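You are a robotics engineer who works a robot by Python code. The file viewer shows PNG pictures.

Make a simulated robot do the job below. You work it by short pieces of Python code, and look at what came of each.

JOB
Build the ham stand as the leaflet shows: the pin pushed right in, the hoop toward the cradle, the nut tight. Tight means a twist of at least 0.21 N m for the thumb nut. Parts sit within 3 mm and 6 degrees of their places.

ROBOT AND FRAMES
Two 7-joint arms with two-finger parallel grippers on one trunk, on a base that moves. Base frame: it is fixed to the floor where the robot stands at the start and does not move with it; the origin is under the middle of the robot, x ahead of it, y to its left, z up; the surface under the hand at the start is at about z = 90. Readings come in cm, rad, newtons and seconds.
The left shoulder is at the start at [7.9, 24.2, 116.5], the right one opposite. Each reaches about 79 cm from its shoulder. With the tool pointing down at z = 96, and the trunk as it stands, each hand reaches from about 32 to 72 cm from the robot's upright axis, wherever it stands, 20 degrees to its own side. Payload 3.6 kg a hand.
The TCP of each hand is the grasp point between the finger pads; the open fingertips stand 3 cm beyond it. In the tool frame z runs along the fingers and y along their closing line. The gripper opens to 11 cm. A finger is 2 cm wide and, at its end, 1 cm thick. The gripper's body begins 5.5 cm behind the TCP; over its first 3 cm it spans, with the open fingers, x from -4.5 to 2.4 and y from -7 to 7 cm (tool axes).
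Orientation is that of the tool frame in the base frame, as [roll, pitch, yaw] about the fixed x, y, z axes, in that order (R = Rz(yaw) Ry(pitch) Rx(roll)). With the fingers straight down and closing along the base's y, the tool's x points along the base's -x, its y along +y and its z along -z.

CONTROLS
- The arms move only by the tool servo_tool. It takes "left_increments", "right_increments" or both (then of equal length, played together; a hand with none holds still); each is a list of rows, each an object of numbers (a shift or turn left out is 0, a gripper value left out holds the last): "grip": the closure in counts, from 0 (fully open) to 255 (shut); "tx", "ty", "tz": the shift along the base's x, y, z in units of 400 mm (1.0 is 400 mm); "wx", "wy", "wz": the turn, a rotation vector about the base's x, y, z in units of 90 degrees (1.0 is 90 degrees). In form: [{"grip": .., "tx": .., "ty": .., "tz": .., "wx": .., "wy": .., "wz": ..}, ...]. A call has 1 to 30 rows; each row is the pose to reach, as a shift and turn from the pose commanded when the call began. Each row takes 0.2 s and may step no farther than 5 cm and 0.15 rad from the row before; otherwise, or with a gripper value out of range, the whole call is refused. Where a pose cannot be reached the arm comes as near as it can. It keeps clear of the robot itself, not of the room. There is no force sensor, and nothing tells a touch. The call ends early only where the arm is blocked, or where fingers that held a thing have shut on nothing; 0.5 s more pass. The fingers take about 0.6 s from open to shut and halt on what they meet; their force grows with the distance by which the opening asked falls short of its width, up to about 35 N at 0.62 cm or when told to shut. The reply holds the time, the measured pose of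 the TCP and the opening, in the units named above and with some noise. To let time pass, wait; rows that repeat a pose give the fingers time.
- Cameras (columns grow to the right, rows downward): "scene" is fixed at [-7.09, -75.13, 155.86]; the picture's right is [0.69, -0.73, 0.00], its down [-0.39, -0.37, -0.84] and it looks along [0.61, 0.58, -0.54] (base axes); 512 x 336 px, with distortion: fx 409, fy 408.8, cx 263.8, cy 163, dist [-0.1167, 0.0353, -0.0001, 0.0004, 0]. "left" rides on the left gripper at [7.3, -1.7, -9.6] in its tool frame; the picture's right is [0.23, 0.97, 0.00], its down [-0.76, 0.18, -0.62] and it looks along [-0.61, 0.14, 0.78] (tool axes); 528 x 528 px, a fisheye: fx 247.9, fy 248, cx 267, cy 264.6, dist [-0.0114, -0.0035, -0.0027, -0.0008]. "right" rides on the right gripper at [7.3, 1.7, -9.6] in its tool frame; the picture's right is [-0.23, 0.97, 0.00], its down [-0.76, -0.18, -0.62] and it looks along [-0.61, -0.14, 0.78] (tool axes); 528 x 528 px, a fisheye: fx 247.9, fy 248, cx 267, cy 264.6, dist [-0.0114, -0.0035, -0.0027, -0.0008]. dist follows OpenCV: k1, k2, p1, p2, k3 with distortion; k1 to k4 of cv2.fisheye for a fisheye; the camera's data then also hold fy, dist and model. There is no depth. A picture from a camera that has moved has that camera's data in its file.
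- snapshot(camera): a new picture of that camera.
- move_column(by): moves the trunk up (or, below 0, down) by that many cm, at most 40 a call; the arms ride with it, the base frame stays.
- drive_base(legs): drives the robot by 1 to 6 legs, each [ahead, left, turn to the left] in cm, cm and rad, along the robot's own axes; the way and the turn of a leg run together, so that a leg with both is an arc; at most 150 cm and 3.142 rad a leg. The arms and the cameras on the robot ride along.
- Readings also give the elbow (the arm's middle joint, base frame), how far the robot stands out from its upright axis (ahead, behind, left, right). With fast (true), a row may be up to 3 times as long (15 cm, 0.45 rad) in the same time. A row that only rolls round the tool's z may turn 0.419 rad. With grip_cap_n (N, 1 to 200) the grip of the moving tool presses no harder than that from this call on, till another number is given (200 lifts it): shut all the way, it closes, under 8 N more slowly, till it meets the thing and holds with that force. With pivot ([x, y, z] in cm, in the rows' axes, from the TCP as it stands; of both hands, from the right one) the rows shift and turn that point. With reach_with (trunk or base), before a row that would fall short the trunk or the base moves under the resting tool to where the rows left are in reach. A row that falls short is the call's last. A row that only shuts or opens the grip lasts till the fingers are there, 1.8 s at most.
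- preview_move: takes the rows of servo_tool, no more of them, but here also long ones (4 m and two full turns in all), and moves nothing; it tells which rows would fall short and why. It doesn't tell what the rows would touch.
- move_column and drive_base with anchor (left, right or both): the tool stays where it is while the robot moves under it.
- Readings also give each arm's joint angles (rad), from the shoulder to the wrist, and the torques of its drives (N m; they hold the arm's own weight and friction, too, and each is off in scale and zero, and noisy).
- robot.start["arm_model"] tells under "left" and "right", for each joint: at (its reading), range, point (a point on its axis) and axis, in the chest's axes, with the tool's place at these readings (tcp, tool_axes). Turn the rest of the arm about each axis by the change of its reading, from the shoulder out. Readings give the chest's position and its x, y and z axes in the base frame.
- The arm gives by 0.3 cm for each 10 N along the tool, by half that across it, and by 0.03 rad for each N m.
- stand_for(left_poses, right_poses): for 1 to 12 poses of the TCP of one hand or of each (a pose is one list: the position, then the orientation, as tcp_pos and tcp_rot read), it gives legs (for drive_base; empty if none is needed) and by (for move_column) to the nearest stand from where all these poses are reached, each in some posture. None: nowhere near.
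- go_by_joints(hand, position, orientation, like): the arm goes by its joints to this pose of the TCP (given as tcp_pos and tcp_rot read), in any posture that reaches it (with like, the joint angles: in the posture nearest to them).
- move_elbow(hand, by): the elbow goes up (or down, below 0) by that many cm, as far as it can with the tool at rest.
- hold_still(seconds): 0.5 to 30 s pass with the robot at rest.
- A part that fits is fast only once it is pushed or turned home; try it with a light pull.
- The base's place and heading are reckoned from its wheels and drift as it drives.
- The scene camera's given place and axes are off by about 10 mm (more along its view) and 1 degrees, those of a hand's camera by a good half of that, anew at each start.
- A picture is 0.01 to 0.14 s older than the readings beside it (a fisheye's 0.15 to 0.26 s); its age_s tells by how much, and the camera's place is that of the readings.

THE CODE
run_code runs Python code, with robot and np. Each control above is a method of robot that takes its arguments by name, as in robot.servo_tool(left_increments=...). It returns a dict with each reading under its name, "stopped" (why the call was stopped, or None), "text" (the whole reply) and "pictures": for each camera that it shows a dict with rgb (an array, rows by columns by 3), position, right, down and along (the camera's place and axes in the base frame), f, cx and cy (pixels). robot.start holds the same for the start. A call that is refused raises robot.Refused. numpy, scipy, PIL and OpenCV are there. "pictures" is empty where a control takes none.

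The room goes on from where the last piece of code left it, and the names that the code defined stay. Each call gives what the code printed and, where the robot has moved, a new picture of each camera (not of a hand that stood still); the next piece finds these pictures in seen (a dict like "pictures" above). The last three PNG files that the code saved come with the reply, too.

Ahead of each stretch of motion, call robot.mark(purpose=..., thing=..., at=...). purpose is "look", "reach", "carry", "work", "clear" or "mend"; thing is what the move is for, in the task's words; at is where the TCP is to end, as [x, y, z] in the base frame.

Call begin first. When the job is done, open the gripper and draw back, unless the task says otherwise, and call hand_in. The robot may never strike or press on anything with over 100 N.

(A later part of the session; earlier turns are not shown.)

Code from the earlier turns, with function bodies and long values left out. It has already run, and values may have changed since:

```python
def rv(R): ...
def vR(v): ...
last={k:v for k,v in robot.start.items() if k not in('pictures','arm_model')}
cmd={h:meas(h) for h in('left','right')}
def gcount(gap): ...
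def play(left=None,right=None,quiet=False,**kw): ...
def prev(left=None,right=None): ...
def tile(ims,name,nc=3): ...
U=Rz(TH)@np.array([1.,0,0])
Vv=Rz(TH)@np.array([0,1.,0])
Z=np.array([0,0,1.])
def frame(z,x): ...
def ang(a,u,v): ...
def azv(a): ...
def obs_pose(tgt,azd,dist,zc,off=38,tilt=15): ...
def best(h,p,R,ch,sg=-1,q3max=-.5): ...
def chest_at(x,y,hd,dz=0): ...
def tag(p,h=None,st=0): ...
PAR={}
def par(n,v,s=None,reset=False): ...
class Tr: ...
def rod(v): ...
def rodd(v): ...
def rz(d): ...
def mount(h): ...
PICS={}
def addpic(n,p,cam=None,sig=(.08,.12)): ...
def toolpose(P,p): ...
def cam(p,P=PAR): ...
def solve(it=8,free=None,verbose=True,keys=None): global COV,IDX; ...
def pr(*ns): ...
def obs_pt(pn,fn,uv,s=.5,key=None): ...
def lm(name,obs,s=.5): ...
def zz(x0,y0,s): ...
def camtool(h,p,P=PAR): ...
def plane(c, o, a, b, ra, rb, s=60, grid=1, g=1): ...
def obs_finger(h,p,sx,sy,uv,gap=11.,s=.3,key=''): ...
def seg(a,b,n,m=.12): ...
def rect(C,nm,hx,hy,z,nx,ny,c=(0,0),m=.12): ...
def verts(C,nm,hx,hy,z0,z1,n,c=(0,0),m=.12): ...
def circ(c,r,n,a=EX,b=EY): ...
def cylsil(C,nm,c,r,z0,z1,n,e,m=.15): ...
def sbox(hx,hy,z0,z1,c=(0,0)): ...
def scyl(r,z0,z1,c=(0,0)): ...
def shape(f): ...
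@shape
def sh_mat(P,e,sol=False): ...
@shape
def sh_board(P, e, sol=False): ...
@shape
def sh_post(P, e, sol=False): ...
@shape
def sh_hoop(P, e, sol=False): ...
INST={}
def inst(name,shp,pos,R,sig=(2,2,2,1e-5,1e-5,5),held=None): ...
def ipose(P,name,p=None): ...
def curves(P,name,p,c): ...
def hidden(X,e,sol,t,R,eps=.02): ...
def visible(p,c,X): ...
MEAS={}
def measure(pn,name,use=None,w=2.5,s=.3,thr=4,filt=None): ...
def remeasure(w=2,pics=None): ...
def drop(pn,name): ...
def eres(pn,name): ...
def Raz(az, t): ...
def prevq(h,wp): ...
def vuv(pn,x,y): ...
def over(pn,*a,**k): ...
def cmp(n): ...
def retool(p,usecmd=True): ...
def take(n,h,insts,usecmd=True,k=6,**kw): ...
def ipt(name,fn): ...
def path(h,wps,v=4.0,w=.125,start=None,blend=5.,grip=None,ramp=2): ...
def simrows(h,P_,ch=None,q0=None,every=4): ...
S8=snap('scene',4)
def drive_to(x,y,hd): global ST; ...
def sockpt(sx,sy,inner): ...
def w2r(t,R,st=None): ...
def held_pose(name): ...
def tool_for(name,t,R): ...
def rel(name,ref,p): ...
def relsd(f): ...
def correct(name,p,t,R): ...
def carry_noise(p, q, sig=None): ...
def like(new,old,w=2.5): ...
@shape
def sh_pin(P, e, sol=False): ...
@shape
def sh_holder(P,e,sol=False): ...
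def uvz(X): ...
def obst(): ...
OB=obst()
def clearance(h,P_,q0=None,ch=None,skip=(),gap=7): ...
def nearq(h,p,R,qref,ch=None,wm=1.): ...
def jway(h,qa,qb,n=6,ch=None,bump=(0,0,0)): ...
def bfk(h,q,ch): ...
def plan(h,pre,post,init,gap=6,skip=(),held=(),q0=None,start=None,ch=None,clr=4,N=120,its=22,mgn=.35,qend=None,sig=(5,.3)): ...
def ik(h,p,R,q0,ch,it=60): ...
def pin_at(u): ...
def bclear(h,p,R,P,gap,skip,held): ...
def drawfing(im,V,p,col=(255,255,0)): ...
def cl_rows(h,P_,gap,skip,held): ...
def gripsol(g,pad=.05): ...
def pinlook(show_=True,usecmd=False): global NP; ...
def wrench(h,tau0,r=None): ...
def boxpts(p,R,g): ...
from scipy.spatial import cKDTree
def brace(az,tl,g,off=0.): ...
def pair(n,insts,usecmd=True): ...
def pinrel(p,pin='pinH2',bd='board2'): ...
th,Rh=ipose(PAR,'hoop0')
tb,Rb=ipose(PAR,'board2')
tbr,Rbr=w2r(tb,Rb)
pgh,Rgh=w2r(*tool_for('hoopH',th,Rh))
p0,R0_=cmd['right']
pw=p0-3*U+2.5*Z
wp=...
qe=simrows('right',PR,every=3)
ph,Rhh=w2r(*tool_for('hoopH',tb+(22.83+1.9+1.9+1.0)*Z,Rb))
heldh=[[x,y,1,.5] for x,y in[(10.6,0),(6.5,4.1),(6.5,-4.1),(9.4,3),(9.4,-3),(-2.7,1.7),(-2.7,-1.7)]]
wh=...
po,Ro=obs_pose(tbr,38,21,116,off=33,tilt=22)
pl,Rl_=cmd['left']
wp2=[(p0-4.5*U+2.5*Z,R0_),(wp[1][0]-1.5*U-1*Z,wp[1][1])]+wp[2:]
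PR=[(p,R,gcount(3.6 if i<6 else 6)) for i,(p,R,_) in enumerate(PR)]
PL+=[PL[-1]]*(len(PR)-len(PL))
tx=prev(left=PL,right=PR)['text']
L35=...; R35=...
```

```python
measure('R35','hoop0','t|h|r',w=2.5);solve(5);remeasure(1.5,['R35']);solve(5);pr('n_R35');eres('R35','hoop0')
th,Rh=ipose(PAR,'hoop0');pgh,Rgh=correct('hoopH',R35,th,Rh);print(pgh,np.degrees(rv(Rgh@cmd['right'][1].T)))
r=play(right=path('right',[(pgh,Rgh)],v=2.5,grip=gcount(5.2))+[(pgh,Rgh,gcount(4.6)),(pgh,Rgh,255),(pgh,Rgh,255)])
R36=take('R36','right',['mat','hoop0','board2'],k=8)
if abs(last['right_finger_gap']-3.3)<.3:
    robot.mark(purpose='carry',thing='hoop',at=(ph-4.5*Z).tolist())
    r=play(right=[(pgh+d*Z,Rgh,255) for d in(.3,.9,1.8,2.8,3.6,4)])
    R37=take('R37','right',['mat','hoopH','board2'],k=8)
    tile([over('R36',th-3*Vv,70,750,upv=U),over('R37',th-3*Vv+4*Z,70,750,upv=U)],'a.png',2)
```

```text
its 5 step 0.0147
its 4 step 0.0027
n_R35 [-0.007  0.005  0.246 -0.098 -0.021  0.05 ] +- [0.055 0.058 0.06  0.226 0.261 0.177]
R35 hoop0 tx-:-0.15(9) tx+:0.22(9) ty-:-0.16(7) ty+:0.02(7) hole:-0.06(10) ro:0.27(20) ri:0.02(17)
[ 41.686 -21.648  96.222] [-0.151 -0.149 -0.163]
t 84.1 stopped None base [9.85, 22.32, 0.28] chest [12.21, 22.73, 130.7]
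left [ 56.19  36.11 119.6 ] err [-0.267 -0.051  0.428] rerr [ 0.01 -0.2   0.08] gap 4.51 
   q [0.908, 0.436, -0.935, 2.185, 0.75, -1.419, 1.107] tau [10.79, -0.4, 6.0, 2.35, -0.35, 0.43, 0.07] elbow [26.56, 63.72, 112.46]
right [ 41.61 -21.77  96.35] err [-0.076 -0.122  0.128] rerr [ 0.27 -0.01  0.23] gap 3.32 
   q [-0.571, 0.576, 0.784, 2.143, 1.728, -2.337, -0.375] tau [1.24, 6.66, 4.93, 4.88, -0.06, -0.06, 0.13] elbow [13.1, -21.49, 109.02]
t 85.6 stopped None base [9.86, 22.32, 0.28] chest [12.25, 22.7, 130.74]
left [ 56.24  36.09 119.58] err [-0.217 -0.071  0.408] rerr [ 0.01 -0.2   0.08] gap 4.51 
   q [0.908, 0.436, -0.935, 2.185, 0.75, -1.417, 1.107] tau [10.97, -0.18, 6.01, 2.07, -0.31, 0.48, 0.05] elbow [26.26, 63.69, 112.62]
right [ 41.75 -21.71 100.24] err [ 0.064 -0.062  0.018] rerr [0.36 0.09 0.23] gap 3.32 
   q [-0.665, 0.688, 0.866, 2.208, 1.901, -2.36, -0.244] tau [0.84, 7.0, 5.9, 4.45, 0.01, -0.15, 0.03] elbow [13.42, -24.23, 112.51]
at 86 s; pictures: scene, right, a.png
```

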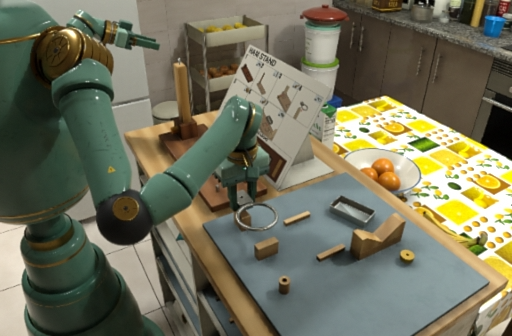

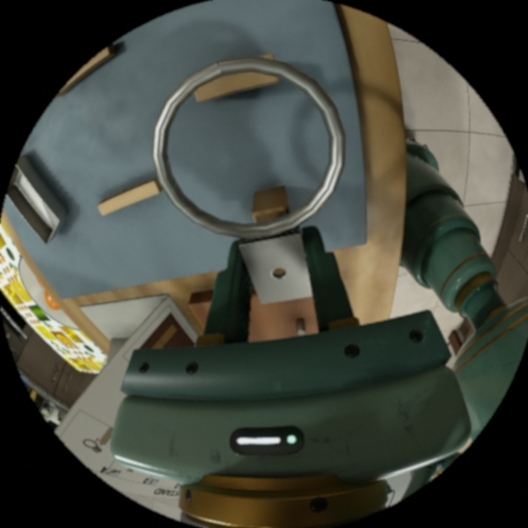

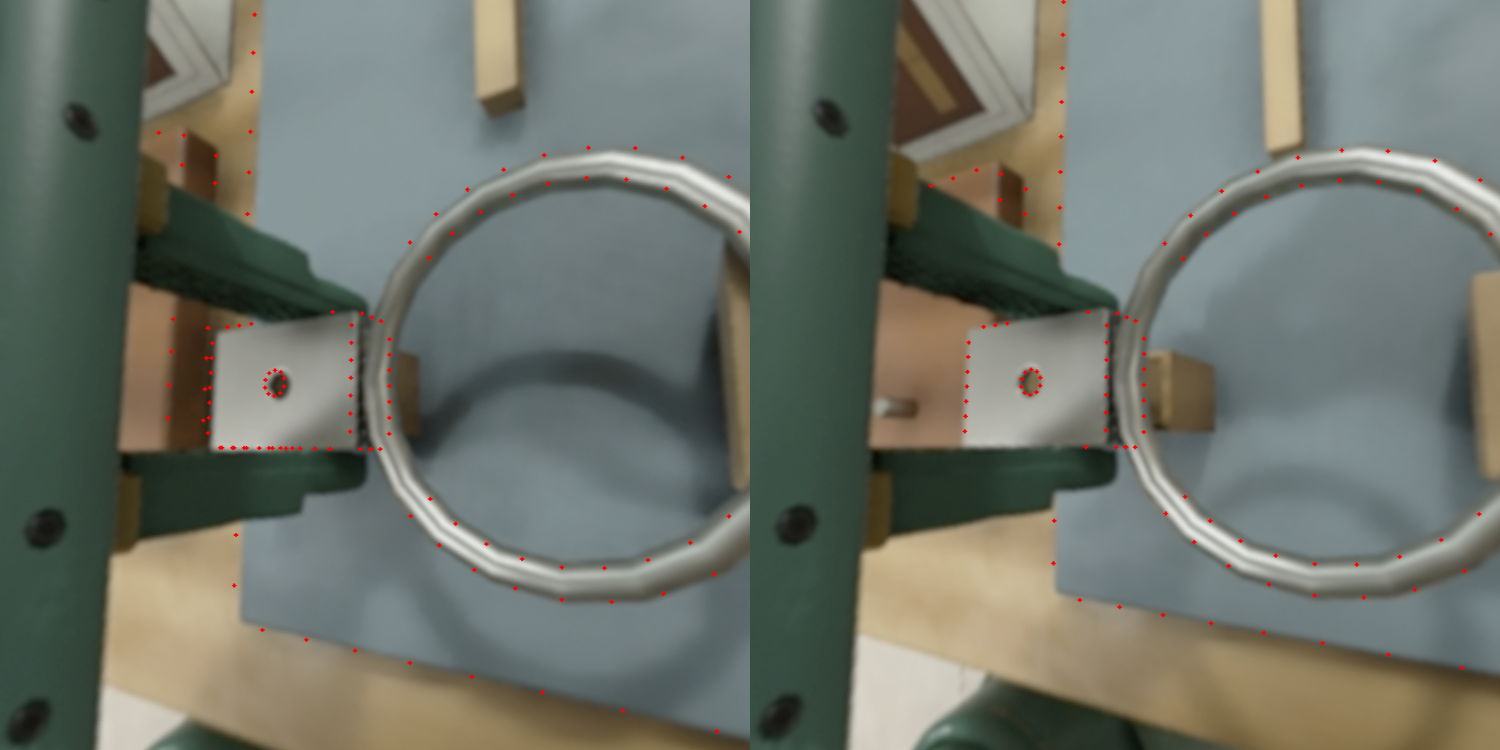

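```python
measure('R37','hoopH','ty|h|r',w=2)
par('d_stud',[.24,2.05],[.03,.1],True);par('d_cham',[.21,.3,.2,.4],[.05,1e-5,.05,1e-5],True)
inst('post5','post',[0,0,0],np.eye(3),sig=(.05,.05,.03,1,1,1),held='board2');L35['insts']=['board2','post5']
measure('L35','post5','v|s|tx-|ty\+',w=3.5);solve(6);remeasure(1.5,['L35','R37']);solve(6);pr('p_hoopH','p_post5','d_stud','d_post','n_L35');eres('L35','post5')
tp_,Rp=ipose(PAR,'post5');Lp=PAR['d_post'][2];top=tp_+Lp*Rp[:,2];print(top)
ph,Rhh=w2r(*tool_for('hoopH',top+(2.05+1.9+.7)*Z,Rb))
wh=plan('right',[],[(ph+1.5*Z-3.5*Vv,Rhh),(ph,Rhh)],[([50,-12,108],Rgh),([55,5,120],Rgh)],gap=3.4,held=heldh+[[-2.7,0,2.7,.5]],skip=['hoop'],mgn=.25)
PR=path('right',wh,v=3.2,grip=255);simrows('right',PR,every=2);cl_rows('right',PR,3.4,['hoop'],heldh+[[-2.7,0,2.7,0],[0,0,2.7,0]]);print(prevq('right',PR))
```

```text
code74:5: SyntaxWarning: invalid escape sequence '\+'
  measure('L35','post5','v|s|tx-|ty\+',w=3.5);solve(6);remeasure(1.5,['L35','R37']);solve(6);pr('p_hoopH','p_post5','d_stud','d_post','n_L35');eres('L35','post5')
its 6 step 0.003
its 4 step 0.0024
p_hoopH [-0.366  0.014  0.748  0.043 -0.7   -0.03 ] +- [0.027 0.017 0.037 0.274 0.234 0.154]
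p_post5 [ 0.004  0.002  0.001 -0.083  0.52   0.676] +- [0.049 0.049 0.029 0.323 0.407 0.614]
d_stud [0.249 2.05 ] +- [0.01 0.1 ]
d_post [ 2.552  3.981 22.895  2.73   0.495] +- [0.008 0.008 0.035 0.014 0.005]
n_L35 [-0.019 -0.003 -0.017  0.014  0.021 -0.085] +- [0.098 0.097 0.069 0.222 0.238 0.262]
L35 post5 v--:0.05(14) v-+:-0.11(15) v++:0.00(21) tx-:-0.04(6) ty+:0.07(5) sa:-0.01(5) sb:-0.09(5)
[ 57.417  21.286 115.06 ]
cost 21.3 [array([ 51., -13., 104.]), array([ 55.,  -8., 107.])]
   1 [-0.63  0.79  0.79  2.21  1.93 -2.33 -0.14] elbow [ 16. -26. 114.] wrist [ 44. -20. 120.]
   3 [-0.49  1.    0.6   2.17  1.99 -2.25 -0.02] elbow [ 23. -28. 116.] wrist [ 48. -16. 122.]
   5 [-0.21  1.22  0.27  2.11  2.04 -2.1   0.06] elbow [ 29. -28. 120.] wrist [ 53. -12. 124.]
   7 [ 0.37  1.27 -0.25  2.09  2.16 -2.17  0.26] elbow [ 34. -27. 122.] wrist [ 55.  -7. 127.]
   9 [ 0.77  1.15 -0.56  2.11  2.33 -2.39  0.6 ] elbow [ 39. -24. 122.] wrist [ 55.  -1. 130.]
   11 [ 1.09  1.02 -0.81  2.08  2.47 -2.51  0.88] elbow [ 44. -20. 123.] wrist [ 56.   4. 134.]
   13 [ 1.34  0.86 -0.99  2.    2.58 -2.56  1.06] elbow [ 48. -15. 126.] wrist [ 56.  10. 137.]
   15 [ 1.52  0.69 -1.12  1.87  2.64 -2.58  1.18] elbow [ 50. -10. 129.] wrist [ 57.  16. 140.]
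   17 [ 1.54  0.54 -1.15  1.74  2.61 -2.58  1.2 ] elbow [ 52.  -6. 129.] wrist [ 57.  21. 140.]
   18 [ 1.53  0.51 -1.14  1.72  2.58 -2.58  1.2 ] elbow [ 52.  -5. 129.] wrist [ 58.  22. 140.]
  rows 19 err 0.001 margin 0.22 maxdq 0.29
[ 6.6  7.2  7.3  7.6  8.5  7.8  7.5  8.3  9.6 10.9 12.2 11.1  9.1  6.4  3.9  1.9  1.9  1.   0.6]
every row is in reach
at 86 s; pictures: scene
```

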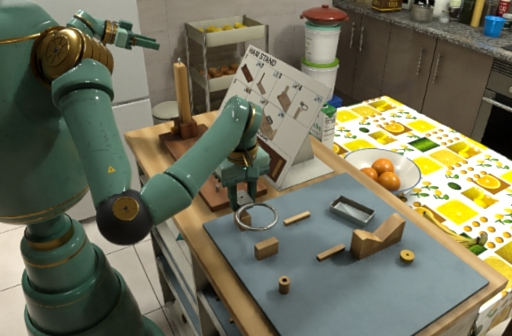

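```python
wh[2]=(ph+1.6*Z-5*Vv,Rhh)
PR=path('right',wh,v=3.2,grip=255);tx=prevq('right',PR);print(tx)
if tx.startswith('every'):
    r=play(right=PR)
    R38,L38=pair(38,['board2','post5','hoopH']);carry_noise(L38,L35)
    tile([over('R38',top+1*Z,55,750,upv=Vv),over('L38',top+2*Z,32,750)],'a.png',2)
```

```text
every row is in reach
t 90.1 stopped None base [9.85, 22.32, 0.28] chest [12.33, 22.73, 130.61]
left [ 56.25  36.11 119.59] err [-0.207 -0.051  0.418] rerr [ 0.01 -0.2   0.13] gap 4.51 
   q [0.909, 0.435, -0.934, 2.187, 0.754, -1.422, 1.108] tau [10.75, -0.02, 5.93, 2.29, -0.32, 0.55, 0.0] elbow [26.54, 63.72, 112.23]
right [ 57.73  21.28 120.83] err [ 0.074 -0.081  0.08 ] rerr [ 0.37 -0.24  0.04] gap 3.32 
   q [1.658, 0.565, -1.309, 1.73, 2.494, -2.332, 1.007] tau [16.09, -0.26, 7.77, 1.29, -0.03, -0.05, 0.05] elbow [51.38, -6.21, 132.1]
at 90 s; pictures: scene, right, a.png
```

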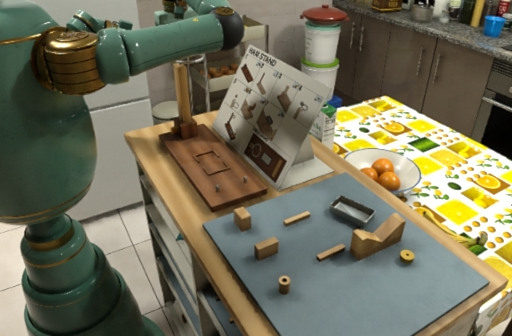

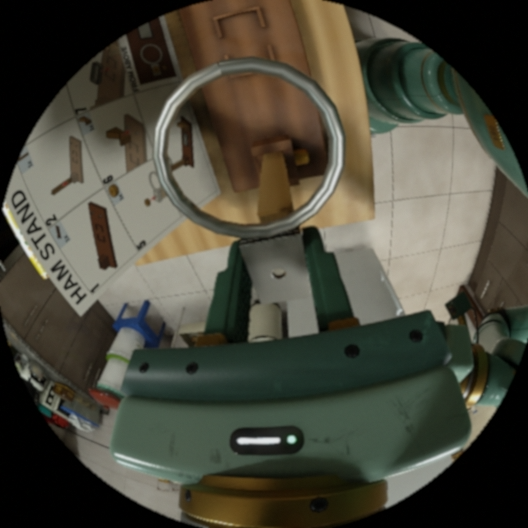

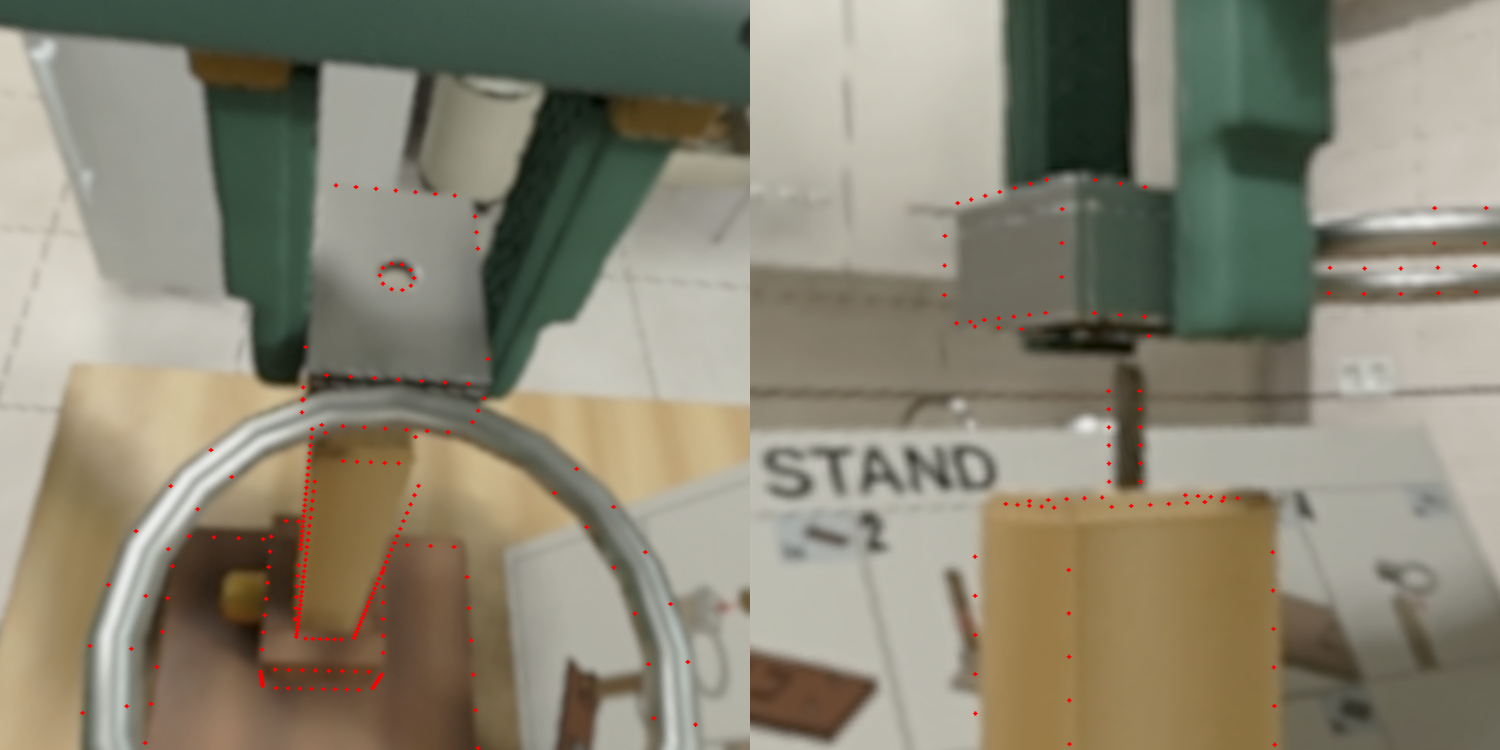

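```python
PAR['n_R38'][:3]+=-.2*Vv-.05*U
measure('R38','post5','v.-',w=3,filt=lambda X,l:X[:,2]>6);measure('R38','board2','st|tx',w=2.5);measure('R38','hoopH','ty|h|r',w=2)
measure('L38','post5','v|s',w=2.5);measure('L38','hoopH','v|ty.|tx-|by.|bx-',w=2.5)
solve(6);remeasure(1.8,['R38','L38']);solve(6);remeasure(1.3,['R38','L38']);solve(6)
pr('p_hoopH','p_post5','p_board2','n_R38','n_L38','d_cap')
for k in MEAS:
    if k[0] in('R38','L38'):eres(*k)
def toprel(name,post,p):
    t,R=ipose(PAR,name,p);a,Q=ipose(PAR,post,p);return np.r_[Q.T@(t-a)-[0,0,PAR['d_post'][2]],np.degrees(rv(Q.T@R))]
print(relsd(lambda:toprel('hoopH','post5',R38)))
tile([over('R38',top-1*Z,40,750,upv=Vv),over('L38',top+2*Z,28,750)],'a.png',2)
```

```text
its 6 step 0.0247
its 6 step 0.0157
its 4 step 0.0026
p_hoopH [-0.373  0.014  0.752  0.234 -0.613  0.012] +- [0.026 0.015 0.035 0.235 0.204 0.13 ]
p_post5 [ 0.006 -0.026  0.001 -0.329  0.134  0.857] +- [0.036 0.045 0.029 0.186 0.193 0.43 ]
p_board2 [57.186 21.367 92.166  0.     0.     0.063] +- [0.12  0.094 0.019 0.    0.    0.267]
n_R38 [-0.034 -0.131 -0.09  -0.248 -0.029  0.229] +- [0.068 0.068 0.07  0.184 0.167 0.221]
n_L38 [ 0.065  0.001 -0.009  0.166  0.124 -0.026] +- [0.076 0.071 0.075 0.201 0.198 0.222]
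d_cap [3.33  4.686 1.924 0.338] +- [0.011 0.011 0.014 0.005]
R38 post5 v--:0.32(23) v+-:-0.37(22)
R38 board2 tx-:0.07(9) tx+:-0.27(7) stx-:-0.03(5) stx+:0.16(2) sty-:0.10(8) sty+:0.02(2)
R38 hoopH ty-:0.16(7) ty+:0.12(2) hole:-0.50(9) ro:-0.03(10) ri:0.27(17)
L38 post5 v--:0.06(13) v-+:-0.13(16) v++:-0.07(20) sa:0.10(6) sb:0.04(6)
L38 hoopH tx-:-0.89(2) ty+:-0.10(3) bx-:0.20(3) by+:0.34(5) v-+:-0.02(3) v++:-0.02(2)
(array([ 0.188, -0.308,  4.565,  0.314, -0.467, -0.548]), array([0.032, 0.034, 0.084, 0.23 , 0.266, 0.434]))
at 90 s; pictures: a.png
```

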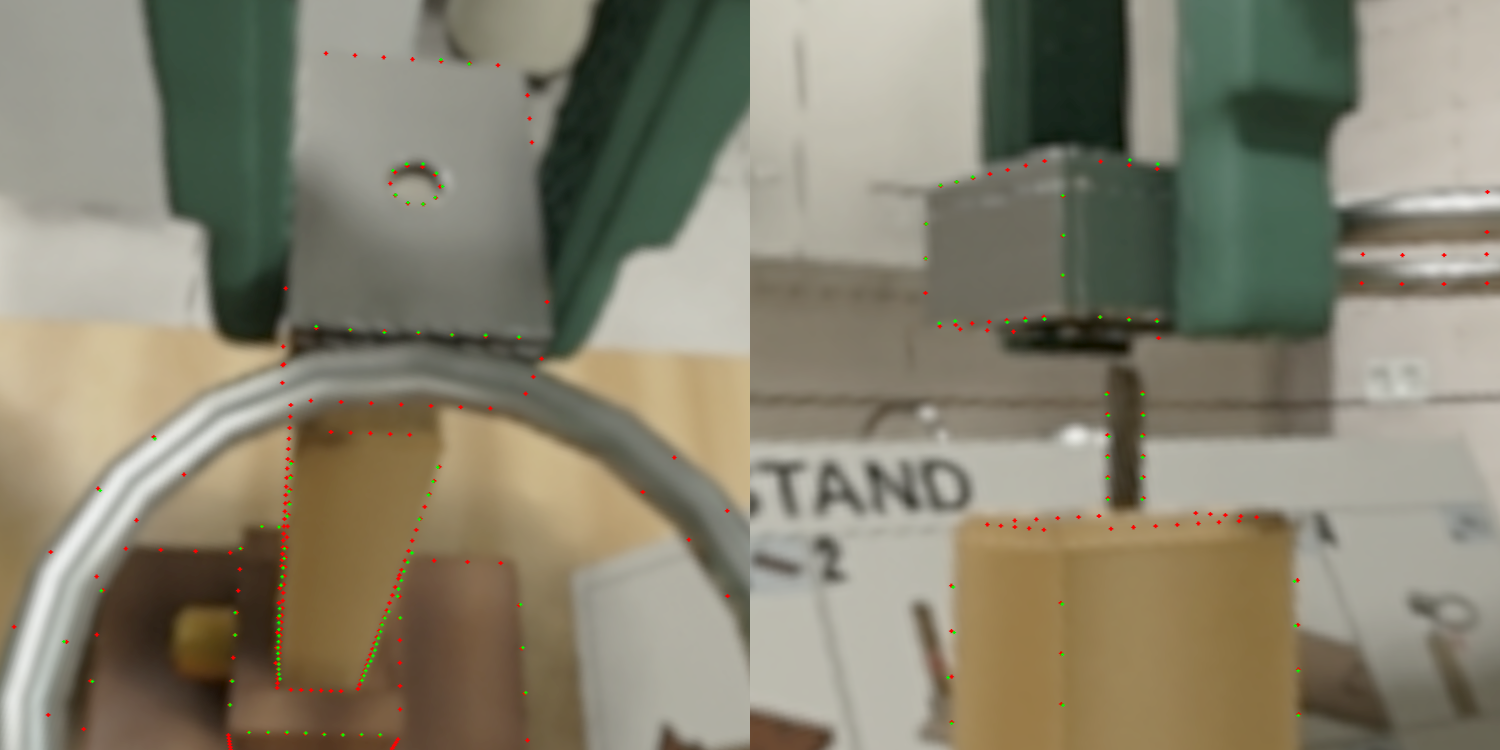

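```python
measure('L38','post5',r'v|s|tx-|ty\+',w=1.5);solve(4)
def hoop_goal(h):
    tp_,Rp=ipose(PAR,'post5');return tp_+(PAR['d_post'][2]+h)*Rp[:,2],Rp
p1,R1=correct('hoopH',R38,*hoop_goal(2.75));print(p1-cmd['right'][0])
r=play(right=path('right',[(p1,R1)],v=1.2,grip=255))
def hooplook(n,usecmd=True):
    R,L=pair(n,['board2','post5','hoopH'],usecmd);a,b=R['name'],L['name']
    carry_noise(R,PICS['R%d'%(n-1)]);carry_noise(L,PICS['L%d'%(n-1)]);like(a,'R38');like(b,'L38')
    solve(6,verbose=False);remeasure(1.8,[a,b]);solve(5,verbose=False);remeasure(1.3,[a,b]);solve(5,verbose=False)
    for k in MEAS:
        if k[0] in(a,b):eres(*k)
    print(relsd(lambda:toprel('hoopH','post5',R)))
    tile([over(a,top+0*Z,40,750,upv=Vv),over(b,top+1*Z,28,750)],'a.png',2);return R,L
R39,L39=hooplook(39)
```

```text
its 1 step 0.003
[-0.095  0.341 -1.814]
t 91.8 stopped None base [9.86, 22.32, 0.28] chest [12.33, 22.73, 130.61]
left [ 56.25  36.12 119.58] err [-0.207 -0.041  0.408] rerr [ 0.01 -0.2   0.13] gap 4.51 
   q [0.909, 0.436, -0.934, 2.187, 0.754, -1.422, 1.108] tau [10.92, -0.31, 6.06, 2.16, -0.32, 0.49, 0.04] elbow [26.54, 63.72, 112.23]
right [ 57.52  21.54 118.91] err [-0.041 -0.162 -0.026] rerr [ 0.18 -0.01  0.12] gap 3.32 
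   q [1.616, 0.555, -1.312, 1.728, 2.456, -2.313, 0.99] tau [16.91, -0.25, 7.55, 1.46, 0.08, -0.12, 0.07] elbow [51.47, -5.99, 130.81]
R39 post5 v--:0.21(23) v+-:-0.23(22)
R39 board2 tx-:0.02(12) tx+:0.11(7) stx-:-0.06(5) stx+:-0.41(6) sty-:0.15(8) sty+:-0.19(2)
R39 hoopH ty-:0.06(7) ty+:0.24(3) hole:-0.43(9) ro:-0.02(11) ri:0.13(16)
L39 post5 v--:-0.06(14) v-+:-0.04(17) v++:0.03(20) tx-:-0.08(4) sa:0.07(2) sb:-0.02(2)
L39 hoopH tx-:0.27(1) ty+:0.23(3) bx-:-0.52(2) by+:-0.02(6) v-+:-0.05(3) v++:0.12(2)
(array([-0.015,  0.131,  2.679,  0.137,  0.122,  0.046]), array([0.024, 0.029, 0.022, 0.22 , 0.242, 0.364]))
at 92 s; pictures: scene, right, a.png
```

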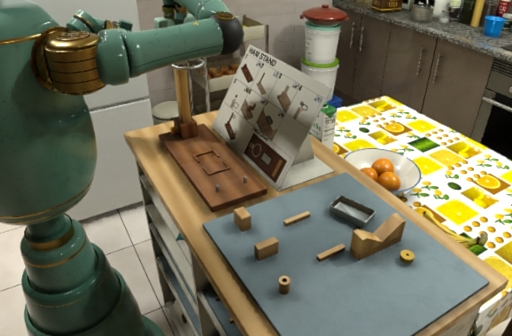

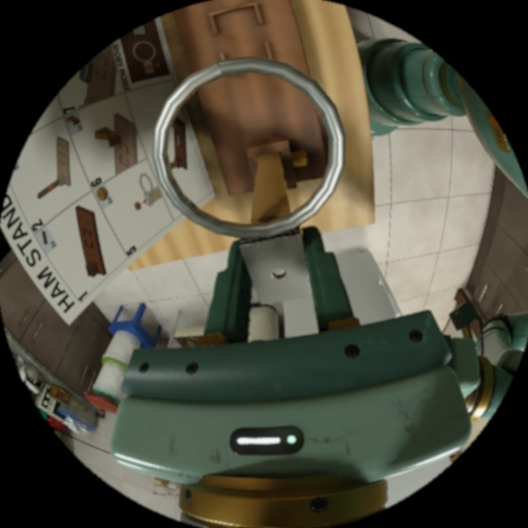

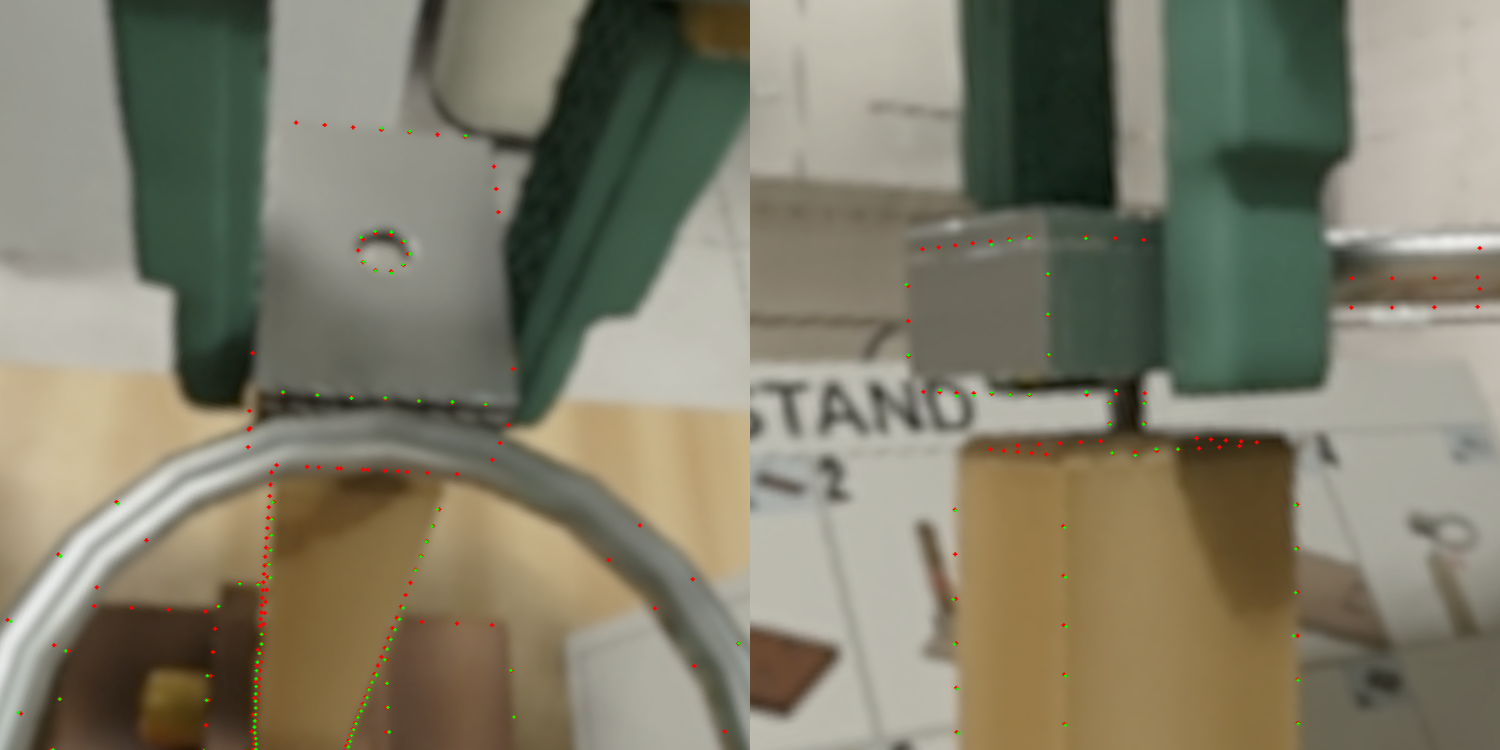

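```python
PAR['n_R39'][2]+=.28
for n in('L38','L39'): measure(n,'hoopH',r'v|by\+|bx-',w=1.5)
solve(5);remeasure(1.5,['R39','L39']);solve(5);print(relsd(lambda:toprel('hoopH','post5',R39)));pr('n_R39','n_R38')
p1,R1=correct('hoopH',R39,*hoop_goal(2.5));R1=cmd['right'][1];print(p1-cmd['right'][0])
tau0=np.array(last['right_joint torques'])
r=play(right=path('right',[(p1,R1)],v=1.2,grip=255))
R40,L40=hooplook(40);print(wrench('right',tau0))
```

```text
its 5 step 0.0013
its 3 step 0.0029
(array([-0.021,  0.134,  2.866,  0.061,  0.177,  0.111]), array([0.025, 0.029, 0.027, 0.217, 0.253, 0.363]))
n_R39 [ 0.002  0.003 -0.01  -0.041 -0.044  0.247] +- [0.055 0.055 0.054 0.161 0.143 0.189]
n_R38 [-0.026 -0.165 -0.092 -0.178  0.003  0.153] +- [0.056 0.057 0.068 0.158 0.142 0.191]
[-0.015 -0.135 -0.365]
t 92.7 stopped None base [9.86, 22.32, 0.28] chest [12.34, 22.74, 130.61]
left [ 56.26  36.13 119.58] err [-0.197 -0.031  0.408] rerr [ 0.01 -0.2   0.13] gap 4.51 
   q [0.909, 0.436, -0.934, 2.187, 0.754, -1.422, 1.108] tau [10.72, -0.23, 5.86, 1.97, -0.34, 0.44, 0.03] elbow [26.54, 63.72, 112.23]
right [ 57.5   21.56 118.69] err [-0.046 -0.007  0.119] rerr [ 0.18 -0.01  0.12] gap 3.32 
   q [1.609, 0.56, -1.311, 1.733, 2.447, -2.309, 0.986] tau [17.15, -0.76, 7.29, 1.6, 0.13, -0.05, 0.11] elbow [51.71, -6.14, 130.64]
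R40 post5 v--:0.32(26) v+-:-0.07(19)
R40 board2 tx-:-0.04(11) tx+:0.05(8) stx-:0.18(4) stx+:-0.27(5) sty-:0.05(8) sty+:-0.07(2)
R40 hoopH ty-:0.11(7) ty+:0.25(4) hole:-0.25(8) ro:-0.01(11) ri:0.17(16)
L40 post5 v--:-0.03(13) v-+:-0.08(17) v++:-0.02(20) tx-:0.75(3) ty+:-0.25(3) sa:0.10(2) sb:0.05(2)
L40 hoopH bx-:-0.32(2) by+:0.09(6) v-+:-0.04(3) v++:0.00(2)
(array([ 0.034, -0.072,  2.609,  0.11 ,  0.283,  0.185]), array([0.022, 0.027, 0.025, 0.206, 0.231, 0.323]))
[-0.196  0.489 -0.243]
at 93 s; pictures: scene, a.png
```

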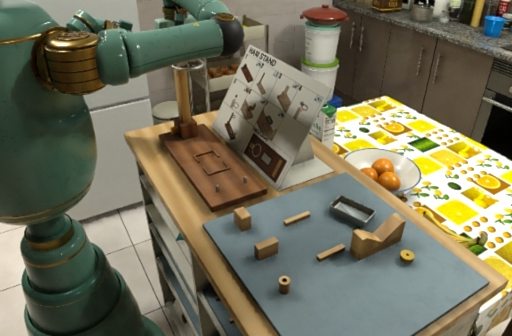

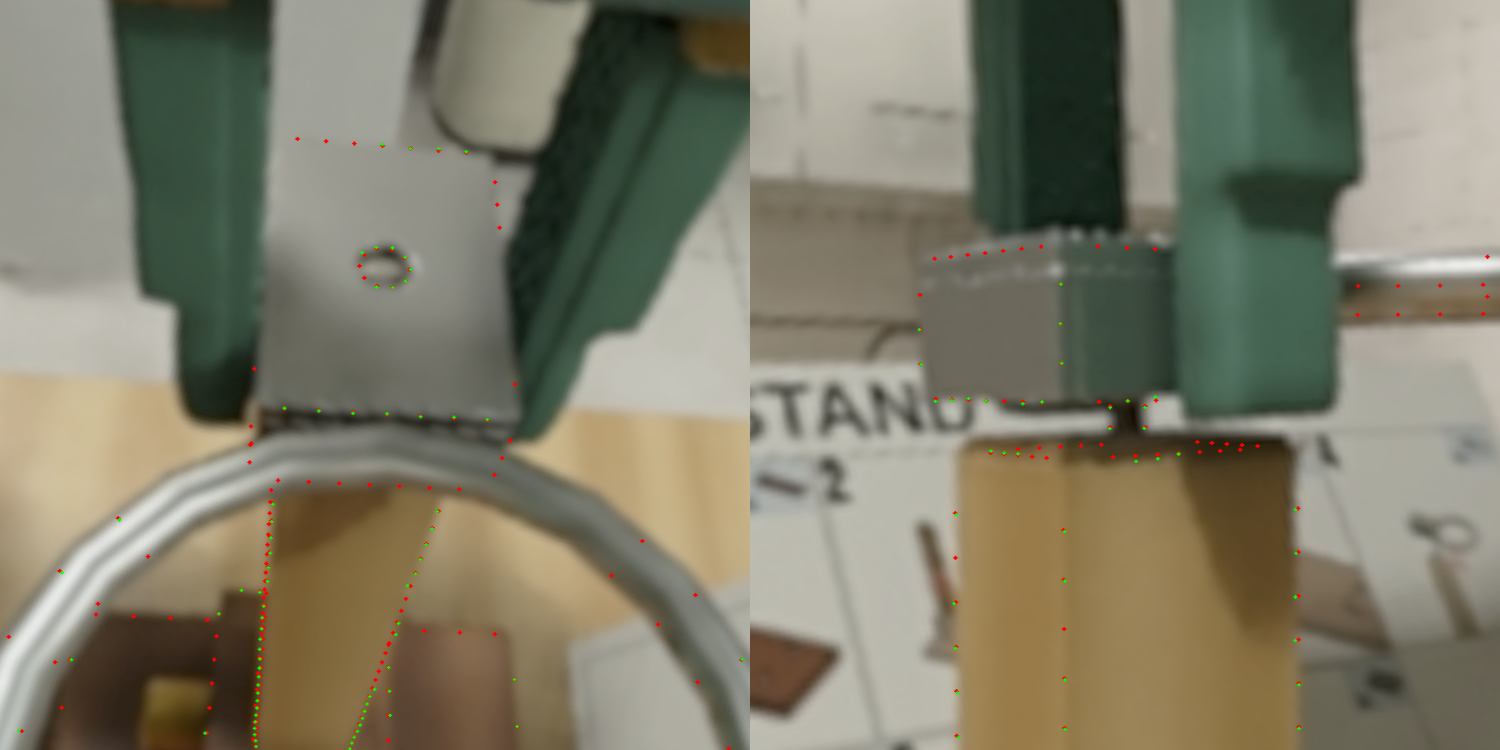

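```python
p0,R0_=cmd['right'];p0=p0+.04*Vv-.02*U;tau0=np.array(last['right_joint torques'])
r=play(right=[(p0-d*Z,R0_,255) for d in(.15,.4,.7,1.0)],quiet=True);F=wrench('right',tau0);print(F,last['right_tcp_pos'])
if F[2]>-6 and not r['stopped']:
    r=play(right=[(p0-d*Z,R0_,255) for d in(1.25,1.6,1.95,2.25,2.45)]);F=wrench('right',tau0);print(F)
R41,L41=hooplook(41,False)
```

```text
[ 0.183 -0.159 -0.179] [57.4, 21.55, 117.6]
t 95.0 stopped None base [9.86, 22.32, 0.28] chest [12.12, 22.98, 130.47]
left [ 56.2   36.12 119.61] err [-0.257 -0.041  0.438] rerr [-0.03 -0.3   0.08] gap 4.51 
   q [0.911, 0.435, -0.934, 2.187, 0.756, -1.424, 1.108] tau [10.38, 0.07, 5.67, 2.18, -0.35, 0.49, 0.03] elbow [26.62, 63.51, 112.68]
right [ 57.45  21.45 116.55] err [-0.087 -0.161  0.429] rerr [ 0.52 -0.27  0.  ] gap 3.32 
   q [1.534, 0.562, -1.279, 1.756, 2.377, -2.304, 0.983] tau [12.2, -1.06, 4.76, 1.56, 0.28, 0.06, 0.05] elbow [51.38, -5.85, 128.42]
[ -0.633   0.504 -10.015]
R41 post5 v--:0.16(19) v+-:-0.18(17)
R41 board2 tx-:-0.07(11) tx+:0.02(7) stx-:0.27(5) stx+:-0.11(3) sty-:-0.00(8) sty+:0.02(2)
R41 hoopH ty-:-0.00(7) ty+:0.07(4) hole:0.04(5) ro:-0.01(13) ri:0.12(16)
L41 post5 v--:-0.02(9) v-+:-0.06(15) v++:-0.00(18) sa:-0.28(5) sb:0.28(4)
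L41 hoopH bx-:-0.52(3) by+:0.43(7) v-+:-0.19(3) v++:0.08(3)
(array([-0.024, -0.06 ,  0.504,  0.463,  0.215,  0.068]), array([0.021, 0.023, 0.067, 0.207, 0.222, 0.293]))
at 95 s; pictures: scene, right, a.png
```

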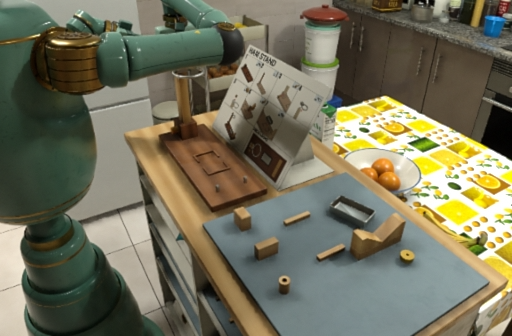

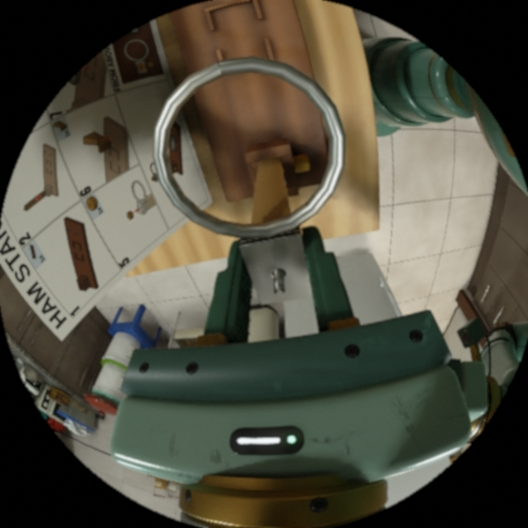

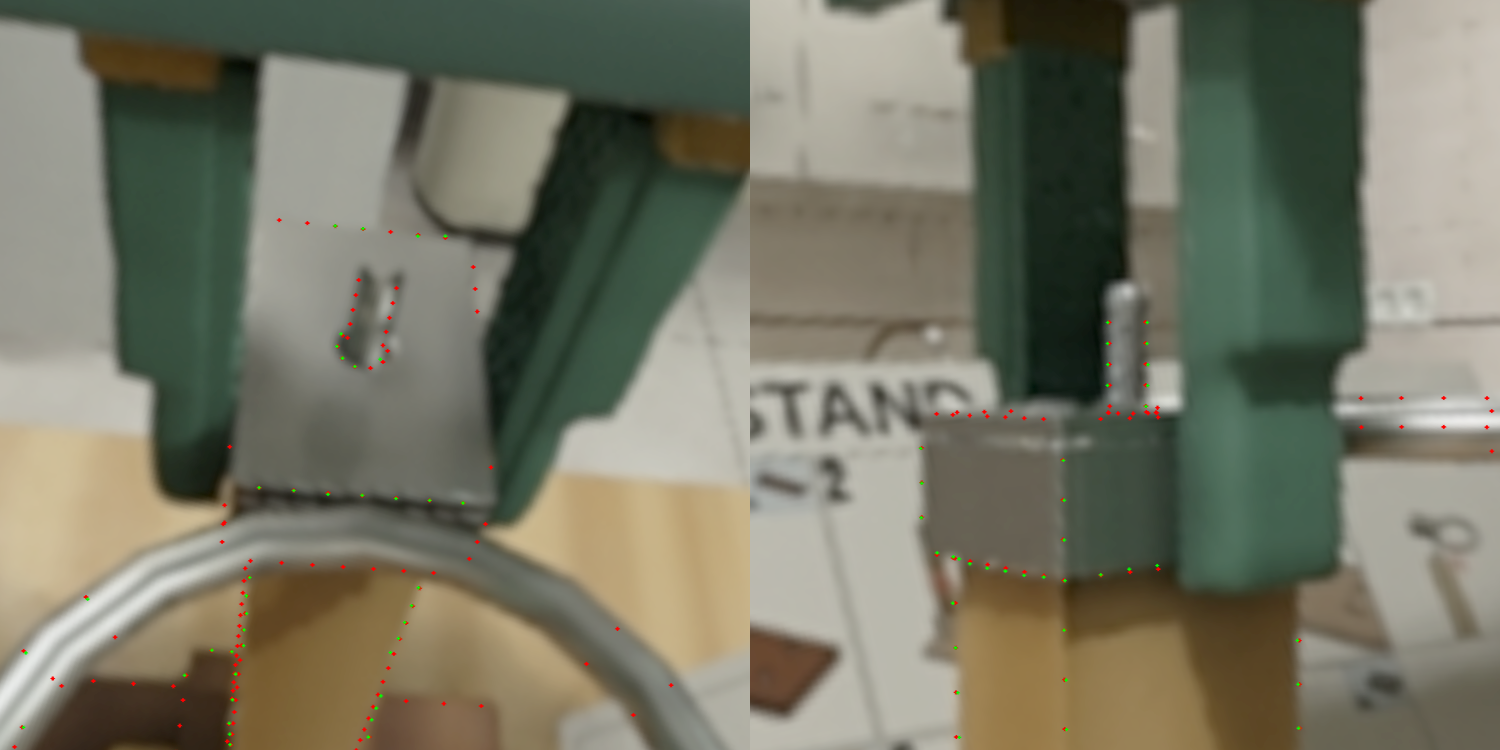

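```python
p0,R0_=cmd['right'];g=gcount(5.5)
robot.mark(purpose='clear',thing='hoop',at=(p0+7.5*Z).tolist())
r=play(right=[(p0+.2*Z,R0_,255),(p0+.3*Z,R0_,g),(p0+.4*Z,R0_,g)]+path('right',[(p0+7.5*Z,R0_)],start=(p0+.4*Z,R0_),grip=g,v=3))
inst('hoop2','hoop',[0,0,PAR['d_post'][2]+.42],np.eye(3),sig=(.05,.05,.08,1.5,1,1.5),held='post5')
R42,L42=pair(42,['board2','post5','hoop2']);carry_noise(L42,L41)
@shape
def sh_nut(P,e,sol=False):
    r,h,hr=P['d_nut'];C={}
    if sol: return [scyl(r,-h,0)]
    C['top']=circ([0,0,0],r-.02,24);C['und']=circ([0,0,-h],r-.02,24);cylsil(C,'s',(0,0),r,-h,0,5,e,.25);C['hole']=circ([0,0,0],hr,10);return C
@shape
def sh_cradle(P,e,sol=False):   # origin at the middle of its underside, long along x
    L,W,H,Hm,fl=P['d_cradle'];C={}
    if sol:
        o=[]
        for s in(1,-1):
            N,d=sbox(L/4,W/2,0,H,(s*L/4,0));n=np.array([-s*(H-Hm),0,L/2-fl]);n/=np.linalg.norm(n);o.append((np.r_[N,[n]],np.r_[d,n[2]*Hm]))
        return o+[sbox(L/2,W/2,0,Hm)]
    rect(C,'b',L/2,W/2,0,14,5);verts(C,'v',L/2,W/2,0,H,8)
    for s,a in((1,'+'),(-1,'-')):
        C['te'+a]=seg([s*L/2,-W/2,H],[s*L/2,W/2,H],5)
        for t,b in((1,'+'),(-1,'-')): C['sl'+a+b]=seg([0,t*W/2,Hm],[s*(L/2-fl),t*W/2,H],8);C['tf'+a+b]=seg([s*(L/2-fl),t*W/2,H],[s*L/2,t*W/2,H],2,.3)
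    return C
@shape
def sh_tray(P,e,sol=False):   # origin at the middle of its underside, long along y
    W,L,H=P['d_tray'];C={}
    if sol: return [sbox(W/2,L/2,0,H)]
    rect(C,'t',W/2,L/2,H,7,11);rect(C,'b',W/2,L/2,0,7,11);verts(C,'v',W/2,L/2,0,H,4,m=.25);return C
par('d_nut',[1.5,1.2,.25],[.2,.3,.05]);par('d_cradle',[12.5,3.2,6,2.5,1],[1,.5,1,1,.5]);par('d_tray',[5.2,9.6,2.3],.6)
inst('nut0','nut',PAR['x_nut'],np.eye(3),sig=(1,1,1,1e-5,1e-5,1e-5));inst('cradle0','cradle',[57.8,-47,90.7],rz(-15),sig=(2,2,.2,1e-5,1e-5,10));inst('tray0','tray',[63.2,-37.3,90.7],rz(3),sig=(2,2,.2,1e-5,1e-5,10))
addpic('S9',S8.copy());PICS['S9']['insts']=[];PICS['S9'].pop('with')
for n in('S9','R0','L0','R2','R3','R4','R5','R6','R7','R15','R16','R19','R35'): PICS[n]['insts']+=['nut0','cradle0','tray0']
tile([over('R42',top+0*Z,40,500,upv=Vv),over('L42',top+0*Z-3*Vv,45,500),over('S9',[60,-46,93],17,500),over('R19',[60,-46,93],45,500,upv=U),over('R3',[60,-46,93],65,500,upv=U),over('L0',[60,-46,93],25,500)],'a.png',3)
tile([over('S9',PAR['x_nut']-1*Z,5,500,draw=False),over('R19',PAR['x_nut']-Z,12,500,draw=False),over('R8',PAR['x_nut']-Z,12,500,draw=False)],'b.png',3)
```

```text
t 97.2 stopped None base [9.85, 22.32, 0.28] chest [12.16, 22.85, 130.77]
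left [ 56.23  36.13 119.57] err [-0.227 -0.031  0.398] rerr [ 0.01 -0.2   0.13] gap 4.51 
   q [0.909, 0.436, -0.934, 2.187, 0.754, -1.422, 1.108] tau [11.04, -0.36, 5.95, 2.33, -0.3, 0.42, 0.08] elbow [26.2, 63.72, 112.45]
right [ 57.35  21.5  123.86] err [-0.187 -0.111  0.239] rerr [ 0.09 -0.1  -0.05] gap 5.53 
   q [1.744, 0.543, -1.328, 1.682, 2.609, -2.382, 1.033] tau [16.07, -1.25, 6.8, 0.53, 0.07, -0.15, 0.04] elbow [51.25, -5.44, 134.25]
at 97 s; pictures: scene, right, a.png, b.png
```

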